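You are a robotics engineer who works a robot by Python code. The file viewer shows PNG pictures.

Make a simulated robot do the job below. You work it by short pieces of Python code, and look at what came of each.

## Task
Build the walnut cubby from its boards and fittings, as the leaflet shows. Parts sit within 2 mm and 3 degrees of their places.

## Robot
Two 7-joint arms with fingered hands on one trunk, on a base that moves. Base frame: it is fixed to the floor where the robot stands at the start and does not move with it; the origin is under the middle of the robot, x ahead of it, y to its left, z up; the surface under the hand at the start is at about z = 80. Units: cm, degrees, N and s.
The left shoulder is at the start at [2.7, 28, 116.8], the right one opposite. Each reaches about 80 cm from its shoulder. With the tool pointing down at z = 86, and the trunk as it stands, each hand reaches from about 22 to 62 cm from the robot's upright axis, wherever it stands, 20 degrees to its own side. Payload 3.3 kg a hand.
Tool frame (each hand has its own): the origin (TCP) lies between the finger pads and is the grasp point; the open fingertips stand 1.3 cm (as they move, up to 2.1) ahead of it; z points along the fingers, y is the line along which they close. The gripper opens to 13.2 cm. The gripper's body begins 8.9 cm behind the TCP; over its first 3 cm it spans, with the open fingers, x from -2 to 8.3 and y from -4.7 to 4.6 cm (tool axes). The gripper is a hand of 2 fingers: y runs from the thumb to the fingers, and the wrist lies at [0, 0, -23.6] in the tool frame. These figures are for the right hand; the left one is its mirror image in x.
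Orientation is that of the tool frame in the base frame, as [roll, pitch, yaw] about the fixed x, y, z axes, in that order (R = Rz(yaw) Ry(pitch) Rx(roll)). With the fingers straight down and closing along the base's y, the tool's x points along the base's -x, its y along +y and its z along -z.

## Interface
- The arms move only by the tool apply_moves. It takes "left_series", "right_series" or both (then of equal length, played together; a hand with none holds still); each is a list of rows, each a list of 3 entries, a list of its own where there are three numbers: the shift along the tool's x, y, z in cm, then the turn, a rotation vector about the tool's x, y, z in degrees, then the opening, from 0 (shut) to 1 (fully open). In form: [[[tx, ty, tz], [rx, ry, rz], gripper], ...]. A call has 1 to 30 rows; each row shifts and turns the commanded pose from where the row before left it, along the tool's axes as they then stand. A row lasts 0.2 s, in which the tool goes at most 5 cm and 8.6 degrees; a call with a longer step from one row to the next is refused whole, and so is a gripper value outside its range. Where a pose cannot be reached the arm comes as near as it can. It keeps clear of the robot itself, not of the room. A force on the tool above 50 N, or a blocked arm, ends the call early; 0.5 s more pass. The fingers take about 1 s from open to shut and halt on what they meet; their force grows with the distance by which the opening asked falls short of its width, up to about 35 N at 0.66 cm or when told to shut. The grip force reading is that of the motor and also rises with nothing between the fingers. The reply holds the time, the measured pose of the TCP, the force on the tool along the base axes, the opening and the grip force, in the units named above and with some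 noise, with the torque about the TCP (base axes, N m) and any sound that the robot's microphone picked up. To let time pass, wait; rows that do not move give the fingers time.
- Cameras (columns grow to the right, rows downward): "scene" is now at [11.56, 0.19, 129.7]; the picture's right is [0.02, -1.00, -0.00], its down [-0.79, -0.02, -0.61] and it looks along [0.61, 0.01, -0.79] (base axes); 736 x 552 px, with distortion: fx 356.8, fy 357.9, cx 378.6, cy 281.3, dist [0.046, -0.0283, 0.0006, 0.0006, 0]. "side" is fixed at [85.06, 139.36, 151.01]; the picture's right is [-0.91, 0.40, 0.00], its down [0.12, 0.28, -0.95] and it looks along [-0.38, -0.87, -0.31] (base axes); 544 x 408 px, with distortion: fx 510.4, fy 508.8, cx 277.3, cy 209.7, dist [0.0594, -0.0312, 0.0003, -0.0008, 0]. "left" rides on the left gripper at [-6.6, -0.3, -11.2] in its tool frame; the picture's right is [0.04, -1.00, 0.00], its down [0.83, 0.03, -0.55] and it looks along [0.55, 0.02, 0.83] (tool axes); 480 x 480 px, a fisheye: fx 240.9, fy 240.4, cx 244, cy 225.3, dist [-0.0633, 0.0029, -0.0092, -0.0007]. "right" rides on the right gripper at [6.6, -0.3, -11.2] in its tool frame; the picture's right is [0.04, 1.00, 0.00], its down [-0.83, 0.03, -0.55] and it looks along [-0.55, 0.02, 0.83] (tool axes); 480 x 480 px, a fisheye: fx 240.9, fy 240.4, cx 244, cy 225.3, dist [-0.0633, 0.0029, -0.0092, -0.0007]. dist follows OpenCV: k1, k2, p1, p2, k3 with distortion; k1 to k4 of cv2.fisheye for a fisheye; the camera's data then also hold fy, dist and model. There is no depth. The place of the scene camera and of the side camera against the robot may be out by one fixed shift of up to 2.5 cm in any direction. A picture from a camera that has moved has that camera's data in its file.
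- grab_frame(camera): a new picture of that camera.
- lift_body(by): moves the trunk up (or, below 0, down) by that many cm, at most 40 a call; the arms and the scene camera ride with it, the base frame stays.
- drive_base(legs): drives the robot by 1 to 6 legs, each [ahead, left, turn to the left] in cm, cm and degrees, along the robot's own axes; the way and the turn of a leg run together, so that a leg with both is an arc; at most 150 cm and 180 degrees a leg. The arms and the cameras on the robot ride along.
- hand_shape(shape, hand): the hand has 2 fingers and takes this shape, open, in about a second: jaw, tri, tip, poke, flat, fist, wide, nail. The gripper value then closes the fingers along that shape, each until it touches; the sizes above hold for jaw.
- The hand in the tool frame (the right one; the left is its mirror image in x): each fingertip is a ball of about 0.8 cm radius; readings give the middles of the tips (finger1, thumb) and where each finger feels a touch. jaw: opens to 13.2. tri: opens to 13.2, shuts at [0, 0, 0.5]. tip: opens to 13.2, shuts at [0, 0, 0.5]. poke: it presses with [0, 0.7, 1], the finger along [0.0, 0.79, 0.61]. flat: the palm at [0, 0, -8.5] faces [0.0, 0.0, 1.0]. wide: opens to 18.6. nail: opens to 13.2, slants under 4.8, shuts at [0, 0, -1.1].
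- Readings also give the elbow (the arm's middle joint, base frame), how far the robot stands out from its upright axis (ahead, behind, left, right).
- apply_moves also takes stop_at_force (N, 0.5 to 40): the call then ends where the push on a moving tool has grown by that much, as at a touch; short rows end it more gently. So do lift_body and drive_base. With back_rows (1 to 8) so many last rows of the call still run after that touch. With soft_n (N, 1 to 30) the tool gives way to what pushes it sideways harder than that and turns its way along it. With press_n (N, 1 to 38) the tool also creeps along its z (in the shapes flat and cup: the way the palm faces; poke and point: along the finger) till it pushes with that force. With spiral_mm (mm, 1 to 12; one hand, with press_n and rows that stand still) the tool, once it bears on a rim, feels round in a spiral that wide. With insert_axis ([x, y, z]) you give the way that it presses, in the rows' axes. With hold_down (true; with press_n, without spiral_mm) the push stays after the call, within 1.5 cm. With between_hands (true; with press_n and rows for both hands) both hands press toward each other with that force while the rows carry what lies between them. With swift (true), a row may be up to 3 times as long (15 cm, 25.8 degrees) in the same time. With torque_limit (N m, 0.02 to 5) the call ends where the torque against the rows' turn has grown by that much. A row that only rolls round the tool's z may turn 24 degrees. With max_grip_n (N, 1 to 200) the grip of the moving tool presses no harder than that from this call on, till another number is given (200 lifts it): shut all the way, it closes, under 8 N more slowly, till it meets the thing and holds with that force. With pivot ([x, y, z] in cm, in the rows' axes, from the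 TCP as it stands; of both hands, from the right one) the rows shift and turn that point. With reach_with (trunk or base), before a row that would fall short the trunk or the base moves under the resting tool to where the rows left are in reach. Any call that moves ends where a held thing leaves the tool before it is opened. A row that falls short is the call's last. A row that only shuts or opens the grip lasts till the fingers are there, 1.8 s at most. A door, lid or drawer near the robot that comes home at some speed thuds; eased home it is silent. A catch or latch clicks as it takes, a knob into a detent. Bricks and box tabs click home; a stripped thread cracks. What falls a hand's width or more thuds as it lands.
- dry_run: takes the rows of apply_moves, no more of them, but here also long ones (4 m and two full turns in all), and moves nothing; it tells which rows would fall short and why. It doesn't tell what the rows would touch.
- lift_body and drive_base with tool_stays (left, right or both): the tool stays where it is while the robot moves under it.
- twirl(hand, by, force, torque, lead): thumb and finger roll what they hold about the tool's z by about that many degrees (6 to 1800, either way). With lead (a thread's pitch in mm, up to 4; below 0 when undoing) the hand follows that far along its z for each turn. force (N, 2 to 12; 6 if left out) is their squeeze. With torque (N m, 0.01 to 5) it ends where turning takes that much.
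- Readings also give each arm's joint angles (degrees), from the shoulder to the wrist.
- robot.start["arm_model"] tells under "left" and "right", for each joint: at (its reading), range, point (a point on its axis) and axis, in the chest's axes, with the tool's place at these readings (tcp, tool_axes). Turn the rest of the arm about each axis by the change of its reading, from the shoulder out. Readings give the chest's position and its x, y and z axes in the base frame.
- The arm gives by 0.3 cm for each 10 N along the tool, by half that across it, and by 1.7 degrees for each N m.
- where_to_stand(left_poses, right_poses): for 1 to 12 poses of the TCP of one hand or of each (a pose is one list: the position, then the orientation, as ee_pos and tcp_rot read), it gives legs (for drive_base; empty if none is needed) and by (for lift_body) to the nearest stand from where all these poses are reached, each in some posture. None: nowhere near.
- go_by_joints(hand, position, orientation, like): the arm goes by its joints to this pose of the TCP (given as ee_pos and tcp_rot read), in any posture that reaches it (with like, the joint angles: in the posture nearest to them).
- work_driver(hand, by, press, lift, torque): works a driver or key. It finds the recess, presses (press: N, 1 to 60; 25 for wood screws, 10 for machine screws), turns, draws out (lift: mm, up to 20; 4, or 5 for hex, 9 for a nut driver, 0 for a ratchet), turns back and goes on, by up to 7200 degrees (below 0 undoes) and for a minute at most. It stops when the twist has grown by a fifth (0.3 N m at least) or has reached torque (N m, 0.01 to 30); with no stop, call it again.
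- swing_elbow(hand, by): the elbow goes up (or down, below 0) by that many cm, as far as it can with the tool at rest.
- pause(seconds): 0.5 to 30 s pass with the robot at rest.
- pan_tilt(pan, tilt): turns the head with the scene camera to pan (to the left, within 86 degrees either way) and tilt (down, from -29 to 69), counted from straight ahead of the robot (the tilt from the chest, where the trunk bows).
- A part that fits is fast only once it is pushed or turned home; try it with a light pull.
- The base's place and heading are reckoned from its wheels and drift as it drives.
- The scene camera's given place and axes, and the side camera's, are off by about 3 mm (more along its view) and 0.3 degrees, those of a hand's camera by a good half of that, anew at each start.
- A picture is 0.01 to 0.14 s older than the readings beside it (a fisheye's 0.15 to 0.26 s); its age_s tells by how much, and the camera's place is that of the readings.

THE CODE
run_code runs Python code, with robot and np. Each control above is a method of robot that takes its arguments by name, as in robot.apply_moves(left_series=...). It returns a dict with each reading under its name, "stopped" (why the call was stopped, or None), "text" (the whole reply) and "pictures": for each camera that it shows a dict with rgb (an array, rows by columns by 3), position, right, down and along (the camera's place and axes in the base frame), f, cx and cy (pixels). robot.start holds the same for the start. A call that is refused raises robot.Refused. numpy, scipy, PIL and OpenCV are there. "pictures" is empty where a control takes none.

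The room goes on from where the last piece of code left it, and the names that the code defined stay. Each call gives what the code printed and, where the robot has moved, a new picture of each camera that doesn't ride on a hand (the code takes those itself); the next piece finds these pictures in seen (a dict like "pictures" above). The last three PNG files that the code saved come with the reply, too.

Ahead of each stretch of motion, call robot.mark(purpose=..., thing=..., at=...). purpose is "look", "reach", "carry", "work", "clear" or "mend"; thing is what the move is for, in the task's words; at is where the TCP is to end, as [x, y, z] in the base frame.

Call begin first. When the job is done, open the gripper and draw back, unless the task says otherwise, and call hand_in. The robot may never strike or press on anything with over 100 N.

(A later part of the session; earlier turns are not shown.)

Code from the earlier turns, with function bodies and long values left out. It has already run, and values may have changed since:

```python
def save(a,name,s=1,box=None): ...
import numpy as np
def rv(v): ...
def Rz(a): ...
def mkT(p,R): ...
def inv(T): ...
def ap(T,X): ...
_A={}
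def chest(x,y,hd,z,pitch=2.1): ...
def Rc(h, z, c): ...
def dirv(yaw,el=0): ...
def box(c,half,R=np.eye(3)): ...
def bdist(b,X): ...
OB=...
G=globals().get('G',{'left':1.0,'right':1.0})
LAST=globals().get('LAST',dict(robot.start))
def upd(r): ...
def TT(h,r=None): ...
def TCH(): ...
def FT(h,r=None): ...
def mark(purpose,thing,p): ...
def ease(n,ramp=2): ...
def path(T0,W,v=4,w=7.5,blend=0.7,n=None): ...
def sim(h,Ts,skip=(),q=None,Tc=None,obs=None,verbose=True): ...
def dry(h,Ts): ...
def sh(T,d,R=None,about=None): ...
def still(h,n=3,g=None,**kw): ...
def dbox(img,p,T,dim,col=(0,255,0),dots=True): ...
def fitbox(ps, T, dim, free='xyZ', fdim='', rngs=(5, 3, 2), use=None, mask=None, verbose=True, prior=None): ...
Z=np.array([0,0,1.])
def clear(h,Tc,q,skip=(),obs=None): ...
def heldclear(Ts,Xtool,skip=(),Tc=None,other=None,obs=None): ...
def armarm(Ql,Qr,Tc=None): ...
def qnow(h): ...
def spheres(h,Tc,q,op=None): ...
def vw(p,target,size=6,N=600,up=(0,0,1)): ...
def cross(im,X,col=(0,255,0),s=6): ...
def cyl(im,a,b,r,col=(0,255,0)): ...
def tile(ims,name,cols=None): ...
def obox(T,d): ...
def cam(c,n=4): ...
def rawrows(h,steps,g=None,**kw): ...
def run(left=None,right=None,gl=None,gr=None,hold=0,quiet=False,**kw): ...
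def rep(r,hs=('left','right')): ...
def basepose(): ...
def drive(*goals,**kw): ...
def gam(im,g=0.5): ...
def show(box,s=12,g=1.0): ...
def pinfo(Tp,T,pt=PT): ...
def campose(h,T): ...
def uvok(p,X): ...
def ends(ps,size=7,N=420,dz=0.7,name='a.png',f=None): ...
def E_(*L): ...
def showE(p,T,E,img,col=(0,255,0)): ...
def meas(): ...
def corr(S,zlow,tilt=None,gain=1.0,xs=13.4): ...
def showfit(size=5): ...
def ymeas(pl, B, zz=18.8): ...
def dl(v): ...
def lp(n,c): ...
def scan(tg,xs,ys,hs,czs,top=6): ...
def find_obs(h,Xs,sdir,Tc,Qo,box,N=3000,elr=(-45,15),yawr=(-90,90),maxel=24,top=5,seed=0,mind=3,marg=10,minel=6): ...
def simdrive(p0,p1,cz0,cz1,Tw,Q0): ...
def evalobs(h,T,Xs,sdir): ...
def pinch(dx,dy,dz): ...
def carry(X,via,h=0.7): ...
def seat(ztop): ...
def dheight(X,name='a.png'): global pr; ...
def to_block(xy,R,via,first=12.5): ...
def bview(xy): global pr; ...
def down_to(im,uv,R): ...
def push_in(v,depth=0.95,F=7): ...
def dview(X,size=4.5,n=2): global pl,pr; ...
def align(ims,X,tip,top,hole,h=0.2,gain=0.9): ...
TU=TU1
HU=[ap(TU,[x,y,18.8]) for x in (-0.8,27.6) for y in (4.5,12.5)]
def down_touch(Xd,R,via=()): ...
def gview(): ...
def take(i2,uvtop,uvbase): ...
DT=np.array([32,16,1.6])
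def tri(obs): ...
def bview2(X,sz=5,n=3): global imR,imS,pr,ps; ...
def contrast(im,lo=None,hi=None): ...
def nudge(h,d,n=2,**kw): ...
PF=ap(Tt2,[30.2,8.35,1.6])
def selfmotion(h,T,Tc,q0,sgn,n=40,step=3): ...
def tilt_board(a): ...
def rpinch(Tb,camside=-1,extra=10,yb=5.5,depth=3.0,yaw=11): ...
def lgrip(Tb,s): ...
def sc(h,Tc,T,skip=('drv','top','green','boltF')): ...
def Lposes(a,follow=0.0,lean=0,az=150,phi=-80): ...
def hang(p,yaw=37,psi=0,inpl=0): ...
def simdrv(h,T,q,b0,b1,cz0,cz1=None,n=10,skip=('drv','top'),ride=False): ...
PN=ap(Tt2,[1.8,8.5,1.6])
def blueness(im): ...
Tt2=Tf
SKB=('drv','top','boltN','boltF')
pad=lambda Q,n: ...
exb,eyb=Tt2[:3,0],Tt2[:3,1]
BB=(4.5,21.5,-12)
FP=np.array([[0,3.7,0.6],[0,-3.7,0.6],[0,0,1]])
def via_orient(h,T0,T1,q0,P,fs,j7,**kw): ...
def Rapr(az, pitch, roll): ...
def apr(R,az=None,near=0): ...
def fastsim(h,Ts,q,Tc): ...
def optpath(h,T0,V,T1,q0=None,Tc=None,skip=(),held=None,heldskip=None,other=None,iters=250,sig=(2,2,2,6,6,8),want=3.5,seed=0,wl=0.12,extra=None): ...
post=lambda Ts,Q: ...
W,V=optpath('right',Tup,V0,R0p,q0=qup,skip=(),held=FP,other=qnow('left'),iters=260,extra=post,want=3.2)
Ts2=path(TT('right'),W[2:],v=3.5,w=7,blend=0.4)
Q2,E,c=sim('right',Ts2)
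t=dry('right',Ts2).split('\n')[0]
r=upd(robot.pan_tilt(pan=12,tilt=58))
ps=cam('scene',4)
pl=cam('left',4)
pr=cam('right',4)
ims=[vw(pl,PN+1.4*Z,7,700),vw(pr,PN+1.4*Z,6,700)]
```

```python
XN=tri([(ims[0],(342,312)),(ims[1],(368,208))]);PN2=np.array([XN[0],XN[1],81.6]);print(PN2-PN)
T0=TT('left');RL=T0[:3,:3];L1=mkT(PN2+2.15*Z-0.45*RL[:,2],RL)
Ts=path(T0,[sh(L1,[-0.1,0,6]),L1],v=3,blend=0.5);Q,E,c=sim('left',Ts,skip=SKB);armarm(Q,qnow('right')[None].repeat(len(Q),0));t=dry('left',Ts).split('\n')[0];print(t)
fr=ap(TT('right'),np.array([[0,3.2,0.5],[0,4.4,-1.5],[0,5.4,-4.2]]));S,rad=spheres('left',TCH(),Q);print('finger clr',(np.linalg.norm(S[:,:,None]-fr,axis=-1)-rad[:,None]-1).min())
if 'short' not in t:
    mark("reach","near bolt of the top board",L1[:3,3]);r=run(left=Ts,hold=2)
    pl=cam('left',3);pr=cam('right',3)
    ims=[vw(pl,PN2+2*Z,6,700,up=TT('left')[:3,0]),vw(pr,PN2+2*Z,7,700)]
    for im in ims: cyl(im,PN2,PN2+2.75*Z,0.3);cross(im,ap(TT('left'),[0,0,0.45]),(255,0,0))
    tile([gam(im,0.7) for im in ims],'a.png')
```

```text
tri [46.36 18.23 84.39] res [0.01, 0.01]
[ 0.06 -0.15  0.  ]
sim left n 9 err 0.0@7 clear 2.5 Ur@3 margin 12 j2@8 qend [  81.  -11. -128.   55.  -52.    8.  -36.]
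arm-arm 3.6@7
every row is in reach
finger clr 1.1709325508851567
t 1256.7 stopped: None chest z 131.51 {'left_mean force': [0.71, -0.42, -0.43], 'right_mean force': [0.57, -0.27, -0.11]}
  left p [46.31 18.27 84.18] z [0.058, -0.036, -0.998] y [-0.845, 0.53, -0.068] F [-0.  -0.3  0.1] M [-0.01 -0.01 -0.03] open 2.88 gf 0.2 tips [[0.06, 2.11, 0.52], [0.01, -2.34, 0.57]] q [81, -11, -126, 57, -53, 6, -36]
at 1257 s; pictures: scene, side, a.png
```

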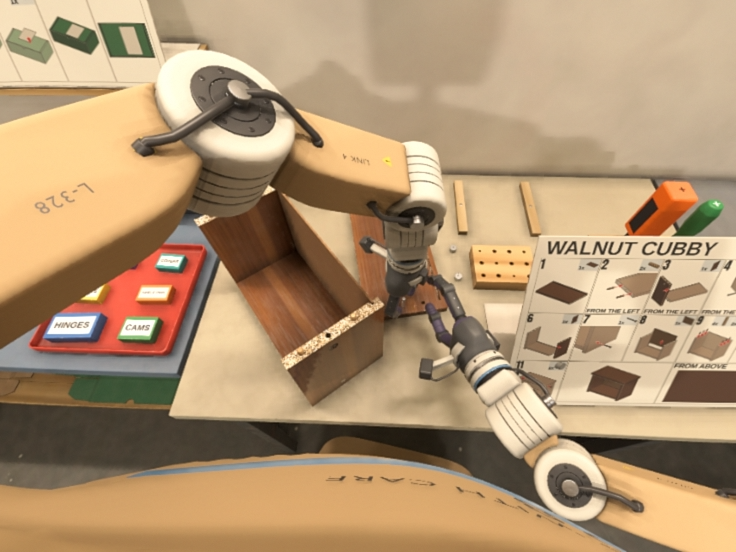

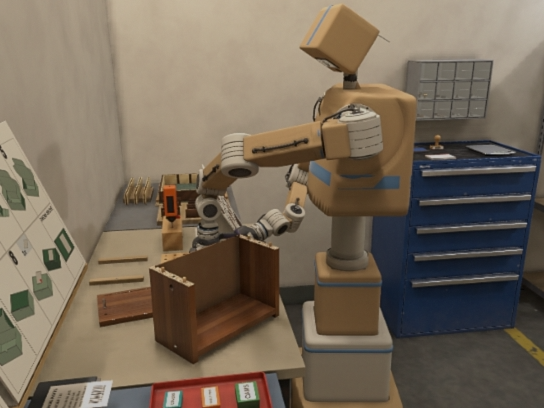

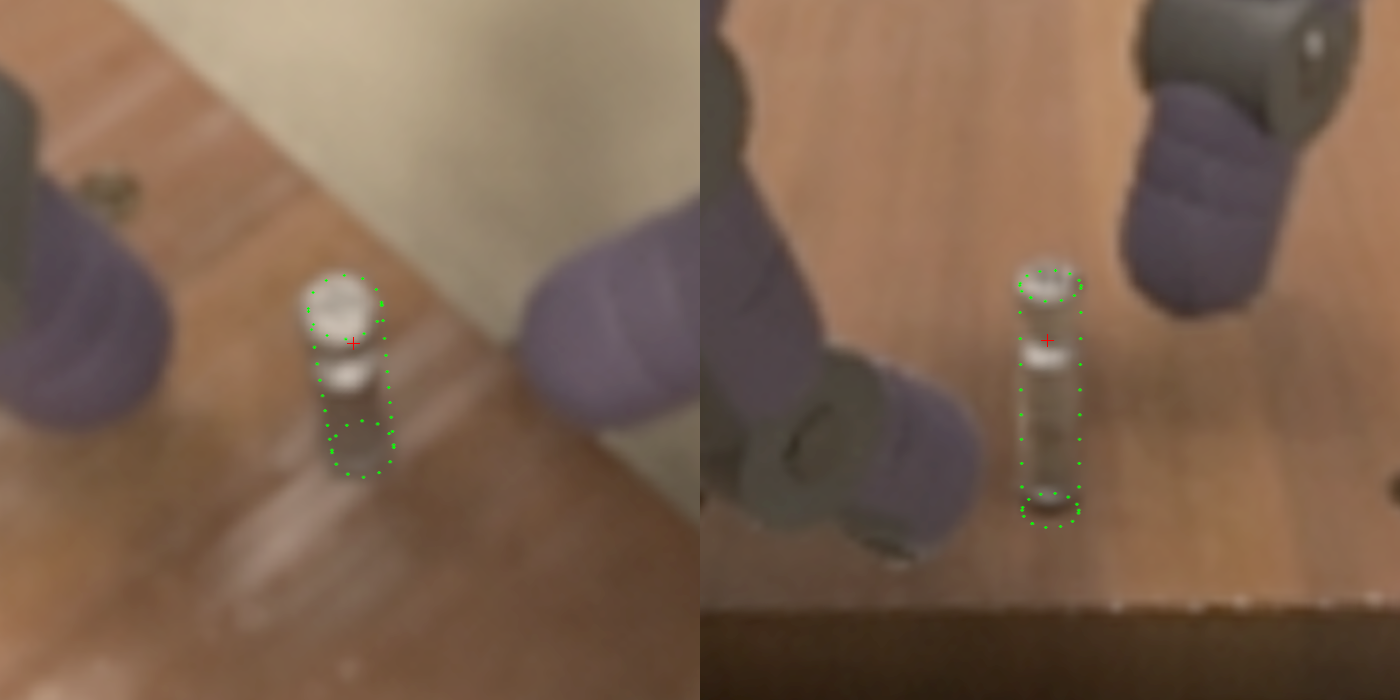

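```python
r=still('left',1,g=0,max_grip_n=14,quiet=True);r=upd(robot.pause(seconds=0.5));print(r.get('left_touch'),r['left_opening'],r['left_grip_force'],FT('left')[0].round(1))
TLb=TT('left');XP=ap(TLb,[0,0,0.45])
def Lat(a,follow=0.45):
    X=ap(tilt_board(a)@inv(Tt2),XP);R=rv(eyb*a*follow)@TLb[:3,:3];return mkT(X-0.45*R[:,2],R)
Tall=[Lat(a) for a in np.linspace(1,15,15)];sim('left',Tall,skip=SKB);print(dry('left',Tall).split('\n')[0])
if r.get('left_touch') and None not in r['left_touch'] and r['left_opening']>0.15:
    mark("carry","top board's near end",Lat(15)[:3,3])
    r=run(left=[Lat(a) for a in (0.4,1.1,2,3,3.7,4)],hold=1)
pl=cam('left',2);pr=cam('right',2)
ims=[vw(pl,ap(TT('left'),[0,0,0.45]),6,700,up=TT('left')[:3,0]),vw(pr,ap(TT('left'),[0,0,2]),14,700)]
dbox(ims[1]['rgb'],ims[1],tilt_board(4),DT)
tile([gam(im,0.7) for im in ims],'a.png')
```

```text
[[-0.11, 0.26, 0.63], [-0.05, -0.35, 0.36]] 0.13 6.0 [-1.4  0.8  0.1]
sim left n 15 err 0.0@13 clear 3.5 Ur@0 margin 12 j2@0 qend [  90.   -9. -123.   53.  -59.   23.  -42.]
every row is in reach
at 1259 s; pictures: scene, side, a.png
```

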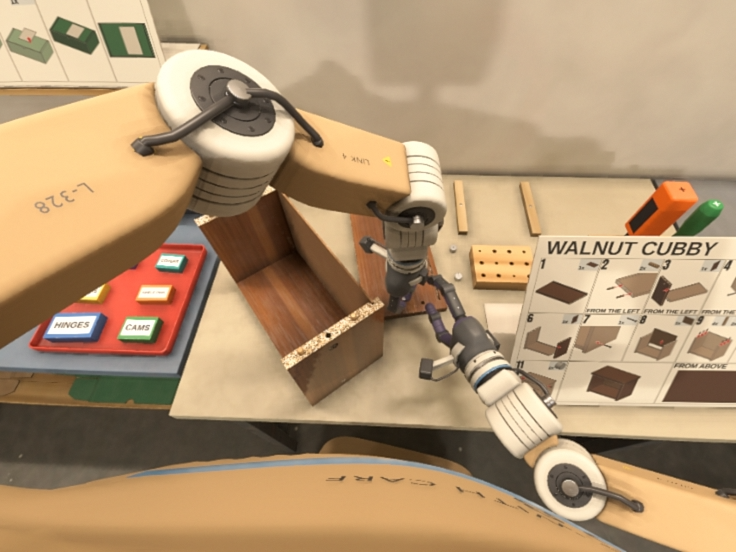

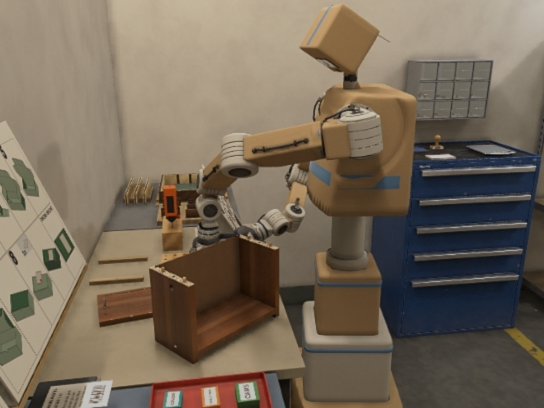

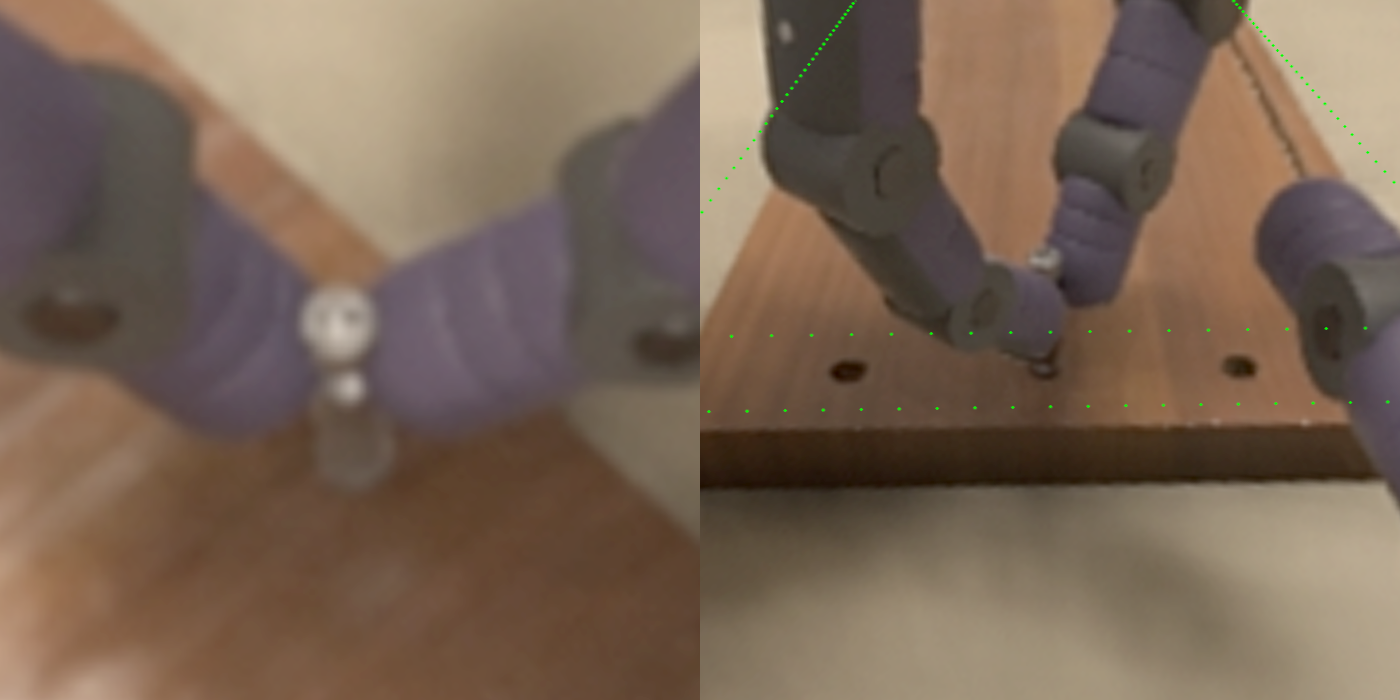

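```python
mark("carry","top board's near end",Lat(15)[:3,3])
r=run(left=[Lat(a) for a in (0.4,1.1,2,3,3.7,4)],hold=1)
pl=cam('left',2);pr=cam('right',2)
ims=[vw(pl,ap(TT('left'),[0,0,0.45]),6,700,up=TT('left')[:3,0]),vw(pr,ap(TT('left'),[0,0,2]),14,700)]
dbox(ims[1]['rgb'],ims[1],tilt_board(4),DT)
tile([gam(im,0.7) for im in ims],'a.png')
```

```text
t 1260.7 stopped: None chest z 131.51 {'left_touch': [[-0.22, 0.27, 0.63], [-0.27, -0.28, 0.4]]}
  left p [46.79 18.32 86.2 ] z [0.024, -0.04, -0.999] y [-0.849, 0.527, -0.042] F [-0.6 -1.7 -2.8] M [0.02 0.06 0.  ] open 0.12 gf 13.9 tips [[0.04, 0.77, 0.47], [-0.1, -0.88, 0.39]] q [84, -10, -124, 58, -55, 10, -37]
at 1261 s; pictures: scene, side, a.png
```

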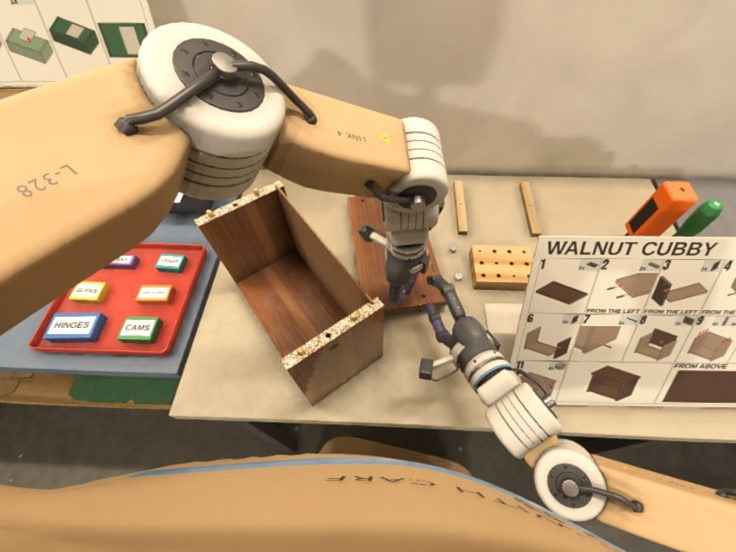

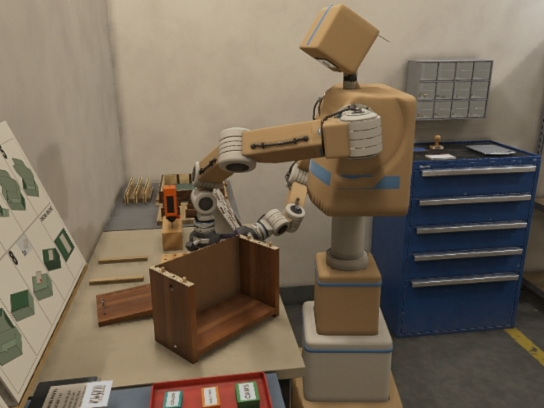

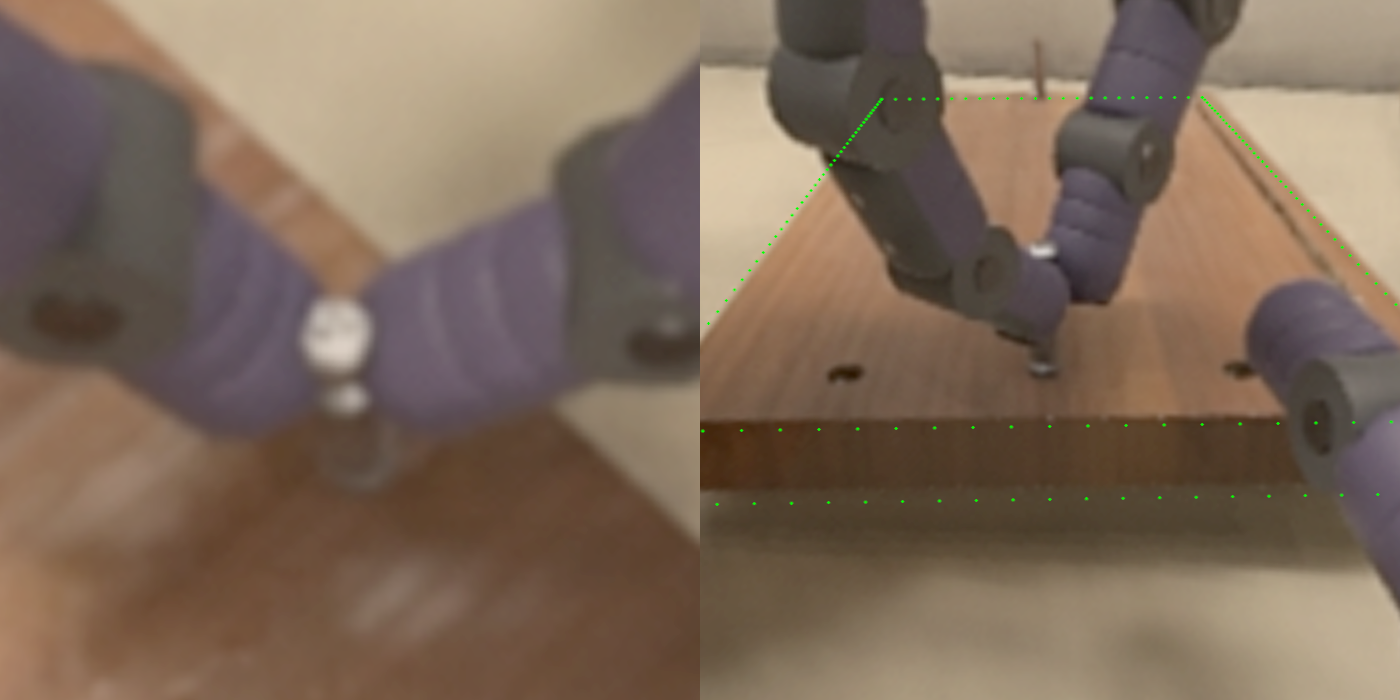

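```python
Tb=tilt_board(15.2);R1=rpinch(Tb,1,extra=2,yb=5.25,depth=2.7,yaw=12);R0p=R1@mkT([0,0,-5.0],np.eye(3))
TsL=[Lat(a) for a in 4+11*ease(8)[0]];TsR=path(TT('right'),[R0p],n=8)
r=run(left=TsL,right=TsR,gr=0.28,hold=1)
pr=cam('right',1);dbox(pr['rgb'],pr,Tb,DT);save(pr,'a.png')
```

```text
t 1262.6 stopped: stopped in row 8 (left hand): the held thing left the tool; the commanded pose is now the measured one chest z 131.51 {}
  left p [47.92 18.52 90.77] z [-0.034, -0.057, -0.998] y [-0.848, 0.53, -0.002] F [-0.1 -0.2  0.1] M [ 0.03 -0.    0.  ] open 0.0 gf 13.8 tips [[0.04, 0.26, 0.32], [-0.02, -0.54, 0.29]] q [89, -7, -122, 58, -59, 17, -40]
  right p [44.12 13.65 89.94] z [0.884, 0.367, -0.288] y [0.292, 0.048, 0.955] F [-0.9  0.6  0.1] M [ 0.    0.   -0.01] open 3.74 gf 0.1 tips [[0.09, 2.68, 0.54], [-0.03, -2.76, 0.35]] q [23, 19, -90, 89, 42, -21, 35]
at 1263 s; pictures: scene, side, a.png
```

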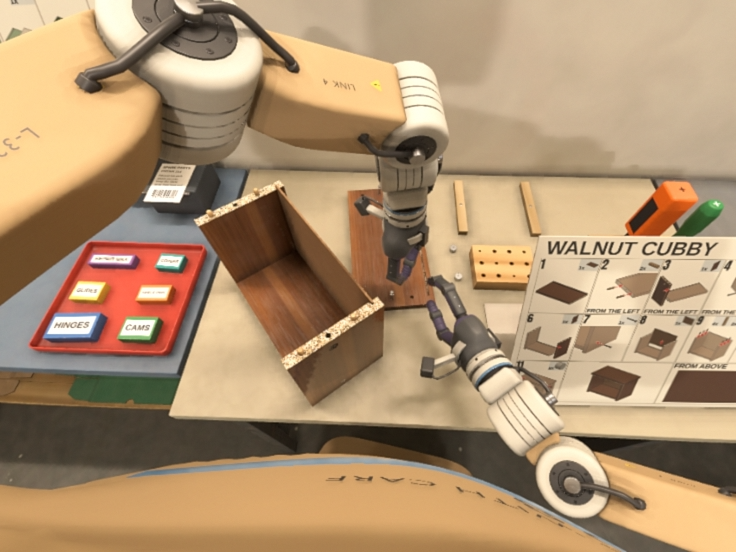

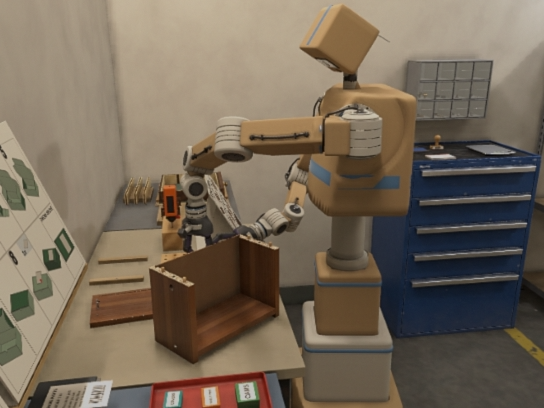

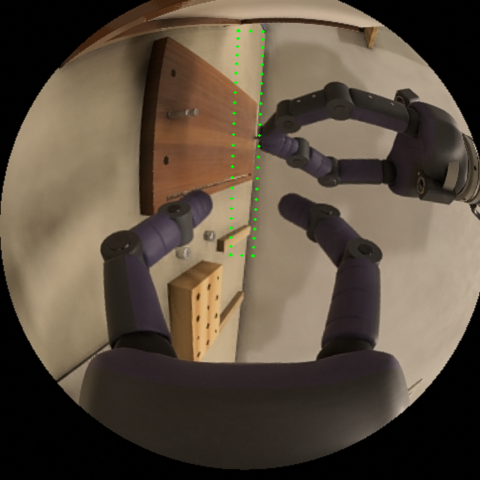

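```python
print(r.get('heard'))
ps=cam('scene',5);pl=cam('left',4);pr=cam('right',4)
im=vw(ps,np.array([55,22,83.]),46,1000)
g=sh(Tt2,[1.8,1.0,0],Rz(-3),about=ap(Tt2,[16,8,0]))
Tt3,d=fitbox([ps,pr],g,DT,free='xyZ',rngs=(8,5,3,2),verbose=2)
dbox(im['rgb'],im,Tt3,DT)
for X in HU: cyl(im,X,X+1.05*Z,0.4)
save(im,'a.png');print('corner in U',ap(inv(TU),ap(Tt3,[0,16,0])),'bolts',ap(Tt3,[[1.8,8.4,1.6],[30.2,8.4,1.6]]))
dbox(pl['rgb'],pl,Tt3,DT);dbox(pr['rgb'],pr,Tt3,DT);tile([pl,pr],'b.png')
```

```text
None
fit c [62.31 21.11 80.8 ] o [47.09 11.72 80.  ] rpy [0.   0.   5.11] dim [32.  16.   1.6] n 259 mad 0.41
    scene [(1, 30, 1.56), (3, 35, 1.76), (4, 21, 0.97), (7, 16, 1.2)]
    right [(1, 40, -0.14), (3, 48, 0.01), (4, 24, -0.39), (5, 24, 0.17), (7, 18, -1.28)]
corner in U [ 8.76 -1.05 -1.2 ] bolts [[48.13 20.24 81.6 ]
 [76.42 22.77 81.6 ]]
at 1263 s; pictures: a.png, b.png
```

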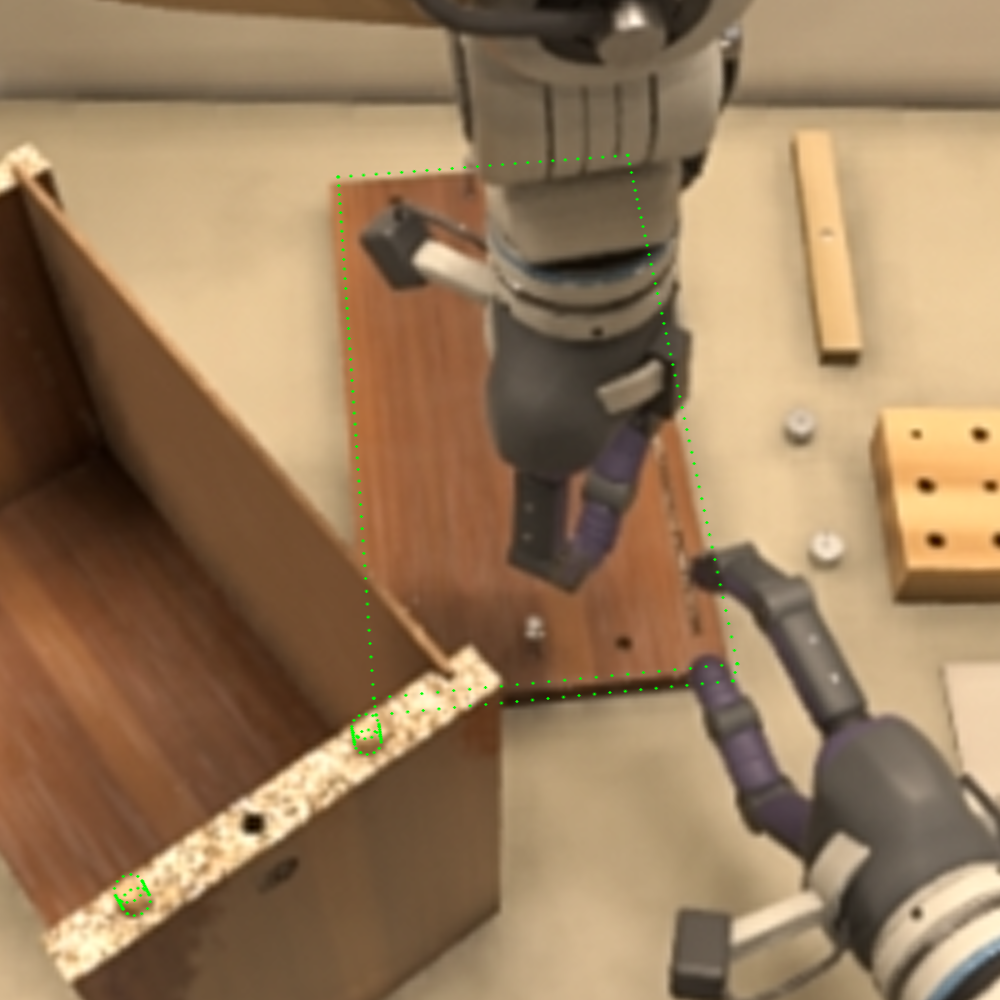

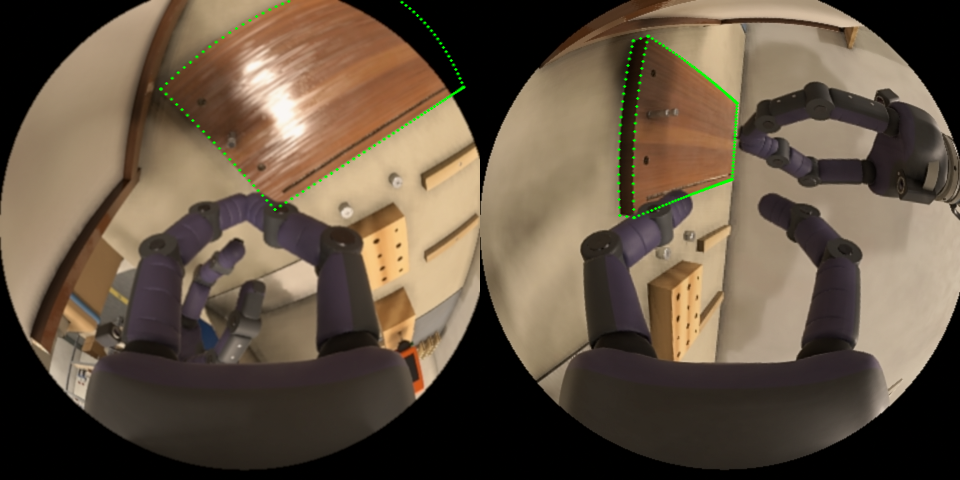

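```python
Tt3s,d=fitbox([ps],Tt3,DT,free='xyZ',rngs=(5,3,2),verbose=1)
Tt3l,d=fitbox([pl],Tt3,DT,free='xyZ',rngs=(5,3,2),verbose=1)
Tt3r,d=fitbox([pr],Tt3,DT,free='xyZ',rngs=(5,3,2),verbose=1)
Tt2=Tt3s;exb,eyb=Tt2[:3,0],Tt2[:3,1];PN=ap(Tt2,[1.8,8.4,1.6]);PF=ap(Tt2,[30.2,8.4,1.6]);OB['top']=obox(Tt2,DT);OB['boltN']=box(PN+1.4*Z,[0.35,0.35,1.4]);OB['boltF']=box(PF+1.4*Z,[0.35,0.35,1.4])
ims=[vw(pl,PN+1.4*Z,6,700),vw(pr,PN+1.4*Z,6,700)]
for im in ims: cyl(im,PN,PN+2.75*Z,0.3)
tile([gam(im,0.7) for im in ims],'a.png')
def finger_pts(o):
    t=o/2+0.85;k=4.7+0.17*t
    P=np.array([[t,0.5],[t+0.75,-0.2],[t+1.45,-1.0],[(t+1.45+k)/2,-2.6],[k,-4.2],[(k+2.5)/2,-6.8]]);r=np.array([0.8,0.85,1.05,0.9,1.15,1.1])
    return np.r_[np.c_[0*r,P[:,0],P[:,1]],np.c_[0*r,-P[:,0],P[:,1]]],np.r_[r,r]
def tb(a,yaw=0): return sh(tilt_board(a),[0,0,0],Rz(yaw),about=ap(Tt2,[32,8,0]))
for swing in (0,3.5):
  Tb=tb(9,swing)
  for yaw in (12,16,20):
    for extra in (5,8):
      R1=rpinch(Tb,1,extra=extra,yb=5.2,depth=2.7,yaw=yaw);o=[]
      for T in (R1,R1@mkT([0,0,-5],np.eye(3))):
        Q,E,c=sim('right',path(TT('right'),[T],v=1),skip=SKB+('table',),verbose=False);cc,w=clear('right',TCH(),Q[-1:],SKB+('table',));o.append((round(float(cc[0]),1),w[0],round(float(E.max()),1)))
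      P,rr=finger_pts(3.7);X=ap(R1,P);print(swing,yaw,extra,o,'table clr %.1f'%(X[:,2]-rr-80).min(),'board clr %.1f'%(bdist(obox(Tb,DT),X)-rr).min(),R1[:3,3].round(1))
```

```text
fit c [62.   21.49 80.8 ] o [46.85 11.96 80.  ] rpy [0.   0.   5.61] dim [32.  16.   1.6] n 111 mad 0.21
fit c [62.21 20.96 80.8 ] o [46.96 11.6  80.  ] rpy [0.   0.   4.99] dim [32.  16.   1.6] n 81 mad 0.18
fit c [62.33 21.1  80.8 ] o [47.11 11.71 80.  ] rpy [0.   0.   5.12] dim [32.  16.   1.6] n 158 mad 0.16
0 12 5 [(-0.4, 'self', 0.0), (1.3, 'self', 0.0)] table clr 0.3 board clr 1.1 [49.1 17.3 85.5]
0 12 8 [(-0.0, 'Ur', 0.0), (1.2, 'self', 0.0)] table clr 0.6 board clr 1.1 [49.2 17.3 85.5]
0 16 5 [(0.8, 'self', 0.0), (2.3, 'self', 0.0)] table clr 0.3 board clr 1.1 [49.2 17.3 85.5]
0 16 8 [(0.9, 'Ur', 0.0), (2.4, 'self', 0.0)] table clr 0.6 board clr 1.1 [49.2 17.3 85.5]
0 20 5 [(1.2, 'leaf', 0.0), (2.5, 'leaf', 0.0)] table clr 0.3 board clr 1.1 [49.2 17.3 85.5]
0 20 8 [(1.6, 'leaf', 0.0), (2.8, 'leaf', 0.0)] table clr 0.6 board clr 1.1 [49.2 17.3 85.5]
3.5 12 5 [(1.6, 'leaf', 0.0), (2.8, 'leaf', 0.0)] table clr 0.3 board clr 1.1 [49.6 15.6 85.5]
3.5 12 8 [(1.9, 'leaf', 0.0), (3.0, 'self', 0.0)] table clr 0.6 board clr 1.1 [49.6 15.6 85.5]
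3.5 16 5 [(0.2, 'leaf', 0.0), (1.4, 'leaf', 0.0)] table clr 0.3 board clr 1.1 [49.6 15.6 85.5]
3.5 16 8 [(0.5, 'leaf', 0.0), (1.7, 'leaf', 0.0)] table clr 0.6 board clr 1.1 [49.6 15.6 85.5]
3.5 20 5 [(-1.1, 'leaf', 0.0), (0.0, 'leaf', 0.0)] table clr 0.3 board clr 1.1 [49.6 15.5 85.5]
3.5 20 8 [(-0.7, 'leaf', 0.0), (0.4, 'leaf', 0.0)] table clr 0.6 board clr 1.1 [49.6 15.5 85.5]
at 1263 s; pictures: a.png
```

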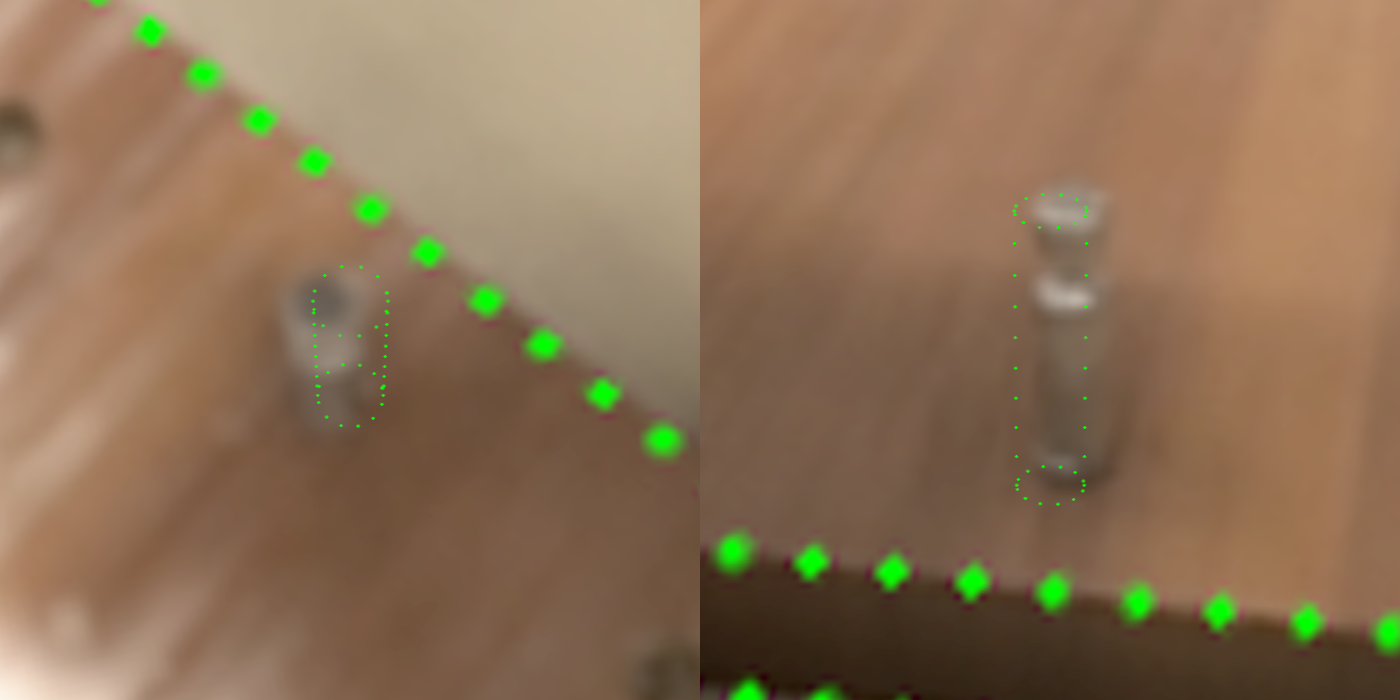

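```python
XN=tri([(ims[0],(322,298)),(ims[1],(370,208))]);PN2=np.array([XN[0],XN[1],81.6])
def Lpose(phi,lean,az):
    R=rv(np.cross(Z,dirv(az,0))*lean)@Rc('left',-Z,dirv(phi,0));return mkT(PN2+2.12*Z-0.45*R[:,2],R)
out=[]
for phi in (45,58,70):
  for lean,az in ((4,150),(7,170),(10,180),(8,140)):
    L1=Lpose(phi,lean,az);Ts=path(TT('left'),[sh(L1,[0,0,3]),L1],v=2)+[tb(a,a*0.2)@inv(Tt2)@L1 for a in (3,6,10)]
    Q,E,c=sim('left',Ts,skip=SKB,verbose=False);A=_A['left'];m=np.minimum(Q-A['lo'],A['hi']-Q).min()
    print(phi,lean,az,'err %.1f clr %.1f margin %.0f'%(E.max(),c.min(),m),Q[-1].round())
best_=[]
for a in (9,10.5):
 for swing in (0,1.5,3):
  Tb=tb(a,swing)
  for yaw in (12,15,18):
    for extra in (7,10,13):
      R1=rpinch(Tb,1,extra=extra,yb=5.2,depth=2.7,yaw=yaw)
      Q,E,c=sim('right',path(TT('right'),[R1@mkT([0,0,-5],np.eye(3)),R1],v=1.5),skip=SKB+('table',),verbose=False)
      P,rr=finger_pts(3.7);X=ap(R1,P);best_.append((round(float(c.min()),1),a,swing,yaw,extra,round(float((X[:,2]-rr-80).min()),1)))
print(sorted(best_)[::-1][:14])
```

```text
tri [47.96 20.34 84.33] res [0.02, 0.02]
45 4 150 err 0.0 clr 3.1 margin 10 [  86.  -13. -133.   40.  -55.   34.  -57.]
45 7 170 err 0.0 clr 3.0 margin 12 [  87.  -11. -129.   47.  -56.   26.  -54.]
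45 10 180 err 0.0 clr 3.0 margin 12 [  88.  -11. -128.   51.  -56.   21.  -51.]
45 8 140 err 0.0 clr 2.6 margin 16 [  87.   -6. -126.   53.  -53.   23.  -53.]
58 4 150 err 0.0 clr 3.4 margin 9 [  85.  -14. -130.   37.  -58.   33.  -47.]
58 7 170 err 0.0 clr 3.3 margin 12 [  86.  -11. -126.   45.  -59.   24.  -44.]
58 10 180 err 0.0 clr 3.1 margin 12 [  87.  -11. -125.   50.  -59.   18.  -41.]
58 8 140 err 0.0 clr 2.8 margin 16 [  86.   -6. -123.   52.  -56.   21.  -43.]
70 4 150 err 0.0 clr 2.8 margin 9 [  83.  -14. -128.   35.  -61.   32.  -38.]
70 7 170 err 0.0 clr 2.5 margin 12 [  85.  -11. -123.   43.  -61.   22.  -35.]
70 10 180 err 0.0 clr 2.3 margin 13 [  85.  -10. -122.   48.  -62.   16.  -32.]
70 8 140 err 0.0 clr 1.9 margin 17 [  85.   -5. -120.   50.  -58.   19.  -34.]
[(2.0, 10.5, 3, 15, 13, 1.8), (2.0, 10.5, 3, 12, 10, 1.7), (2.0, 10.5, 3, 12, 7, 1.4), (2.0, 10.5, 1.5, 18, 13, 1.8), (2.0, 9, 3, 12, 10, 0.8), (1.9, 10.5, 3, 12, 13, 1.8), (1.9, 9, 3, 12, 13, 1.0), (1.9, 9, 3, 12, 7, 0.5), (1.8, 9, 1.5, 15, 7, 0.5), (1.7, 10.5, 3, 15, 10, 1.7), (1.7, 10.5, 1.5, 18, 10, 1.7), (1.7, 10.5, 1.5, 15, 7, 1.4), (1.7, 9, 3, 15, 13, 1.0), (1.7, 9, 1.5, 18, 13, 1.0)]
at 1263 s; pictures: none, as the robot has not moved
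```

```python
AT,SW=10,2.5;Tb=tb(AT,SW);R1=rpinch(Tb,1,extra=9,yb=5.2,depth=2.7,yaw=13.5);R0p=R1@mkT([0,0,-4.8],np.eye(3))
L1=Lpose(55,6,165)
TsL=path(TT('left'),[sh(L1,[0,0,2.5]),L1],v=1.5,w=4,blend=0.4);TsR=path(TT('right'),[R0p],n=len(TsL))
QL,E,c=sim('left',TsL,skip=SKB);QR,E,c=sim('right',TsR,skip=SKB+('table',));armarm(QL,QR)
def fclear(TLh,oL,TRh,oR):
    P,r1=finger_pts(oL);P2,r2=finger_pts(oR);A=ap(TLh,P);B=ap(TRh,P2);return (np.linalg.norm(A[:,None]-B,axis=-1)-r1[:,None]-r2).min()
P,rr=finger_pts(3.7)
print('fingers',min(fclear(a_,2.9,b_,3.7) for a_,b_ in zip(TsL,TsR)),'at pinch',fclear(Tb@inv(Tt2)@L1,0.1,R1,3.7),fclear(Tb@inv(Tt2)@L1,2.9,R1,1.6))
print('right vs board during lift',min((bdist(obox(tb(a,a*0.25),DT),ap(R0p,P))-rr).min() for a in range(0,11)),'table',(ap(R0p,P)[:,2]-rr-80).min())
print(dry('left',TsL).split('\n')[0],dry('right',TsR+[R1]).split('\n')[0])
```

```text
sim left n 7 err 0.0@6 clear 3.2 Uback@6 margin 15 j2@0 qend [  81.   -8. -127.   59.  -52.    4.  -40.]
sim right n 7 err 0.0@4 clear 2.5 self@0 margin 38 j2@6 qend [ 24.  15. -89.  81.  38. -19.  40.]
arm-arm 4.5@6
fingers 3.485362245348697 at pinch 0.299470734325065 0.47761132784791804
right vs board during lift 1.3404306511777622 table 2.8710188822251723
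every row is in reach every row is in reach
at 1263 s; pictures: scene, side
```

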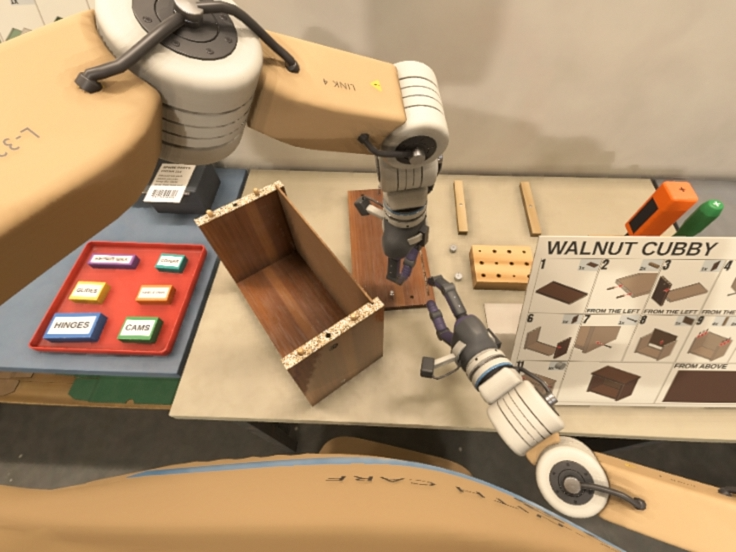

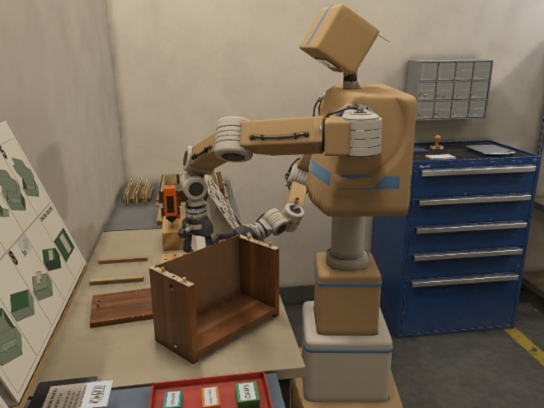

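```python
R1=rpinch(Tb,1,extra=8,yb=5.0,depth=2.55,yaw=13);R0p=R1@mkT([0,0,-4.7],np.eye(3));L1=Lpose(66,6,160)
print('at pinch',fclear(Tb@inv(Tt2)@L1,0.1,R1,3.7),fclear(Tb@inv(Tt2)@L1,2.9,R1,1.6))
TsL=path(TT('left'),[sh(L1,[0,0,2.5]),L1],v=1.5,w=4,blend=0.4);TsR=path(TT('right'),[R0p],n=len(TsL))
QL,E,c=sim('left',TsL,skip=SKB);QR,E,c2=sim('right',TsR+[R1],skip=SKB+('table',))
mark("mend","near bolt of the top board",L1[:3,3])
r=run(left=TsL,right=TsR,gl=0.2,hold=2)
pl=cam('left',4);pr=cam('right',4)
ims=[vw(pl,PN2+2*Z,5,700,up=TT('left')[:3,0]),vw(pr,PN2+2*Z,7,700)]
for im in ims: cyl(im,PN2,PN2+2.75*Z,0.3);cross(im,ap(TT('left'),[0,0,0.45]),(255,0,0))
tile([gam(im,0.7) for im in ims],'a.png')
```

```text
at pinch 0.9683594527299005 1.1554171828303135
sim left n 7 err 0.0@0 clear 2.9 Uback@6 margin 15 j2@0 qend [  80.   -6. -124.   59.  -54.    2.  -32.]
sim right n 8 err 0.0@4 clear 2.2 Ur@7 margin 30 j2@7 qend [ 26.   7. -87.  65.  34. -14.  45.]
t 1264.7 stopped: None chest z 131.51 {'left_mean force': [0.19, 0.28, -0.08], 'right_mean force': [-0.39, 0.23, -0.04]}
  left p [47.75 20.35 84.12] z [0.101, -0.035, -0.994] y [-0.909, 0.402, -0.106] F [-0.3 -0.3 -0.2] M [-0.01  0.01 -0.04] open 2.64 gf 0.0 tips [[0.07, 2.14, 0.52], [-0.04, -2.23, 0.5]] q [81, -6, -123, 61, -54, 0, -30]
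  right p [45.26 14.34 87.49] z [0.885, 0.352, -0.303] y [0.308, 0.044, 0.95] F [0.  0.4 0. ] M [0.02 0.01 0.02] open 3.74 gf 0.0 tips [[0.09, 2.68, 0.54], [-0.03, -2.76, 0.35]] q [22, 15, -89, 81, 40, -18, 38]
at 1265 s; pictures: scene, side, a.png
```

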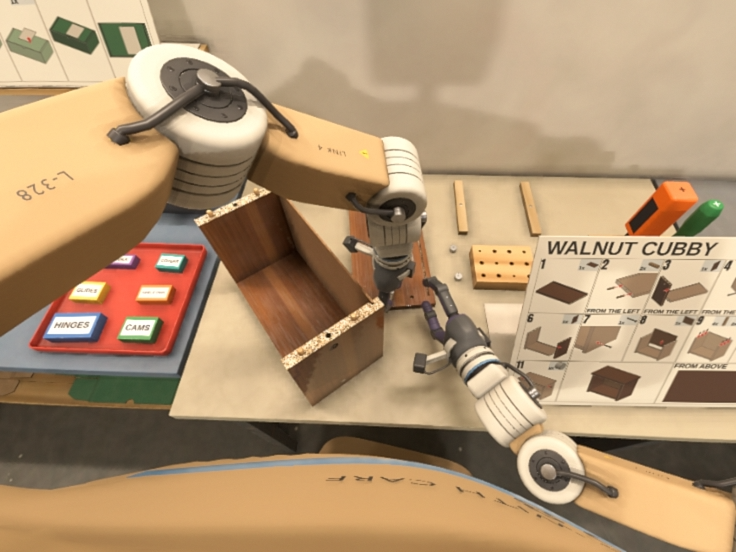

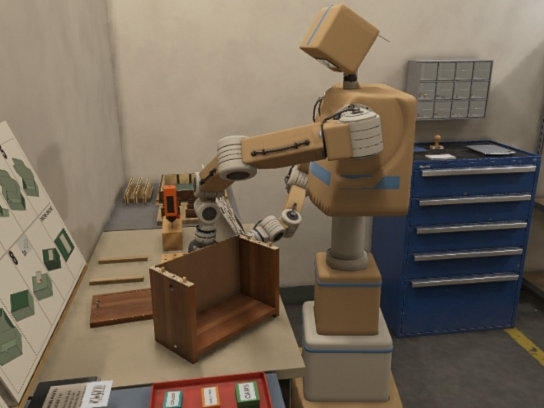

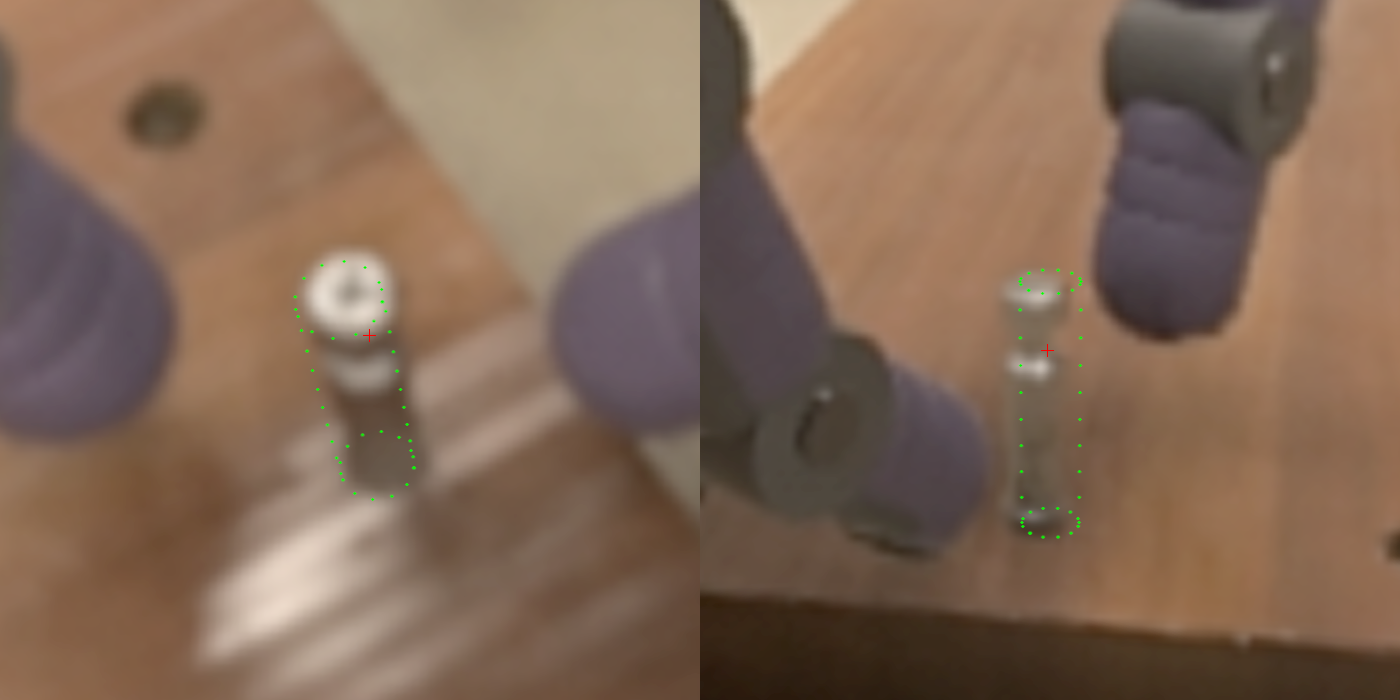

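```python
T0=TT('left');rawrows('left',[[-0.08,-0.03,0.0],[0,0,0]]);print(ap(inv(T0),TT('left')[:3,3]))
r=still('left',1,g=0,max_grip_n=8,quiet=True);tt=[r.get('left_touch')]
for i in range(2): r=upd(robot.pause(seconds=0.5));tt.append(r.get('left_touch'))
print(tt,r['left_opening'],r['left_grip_force'],r['left_fingertips'],r['left_mean force'])
pl=cam('left',3);im=vw(pl,ap(TT('left'),[0,0,0.45]),5,700,up=TT('left')[:3,0]);cross(im,ap(TT('left'),[0,0,0.45]),(255,0,0));save(gam(im,0.7),'a.png')
```

```text
[-0.01 -0.01 -0.01]
[[[-0.04, 0.29, 0.49], [-0.06, -0.29, 0.44]], [[-0.08, 0.38, 0.48], [-0.15, -0.34, 0.39]], [[-0.13, 0.38, 0.53], [-0.04, -0.38, 0.38]]] 0.34 7.5 [[0.0, 0.86, 0.5], [-0.02, -0.98, 0.37]] [-0.55, -0.56, -0.27]
at 1268 s; pictures: scene, side, a.png
```

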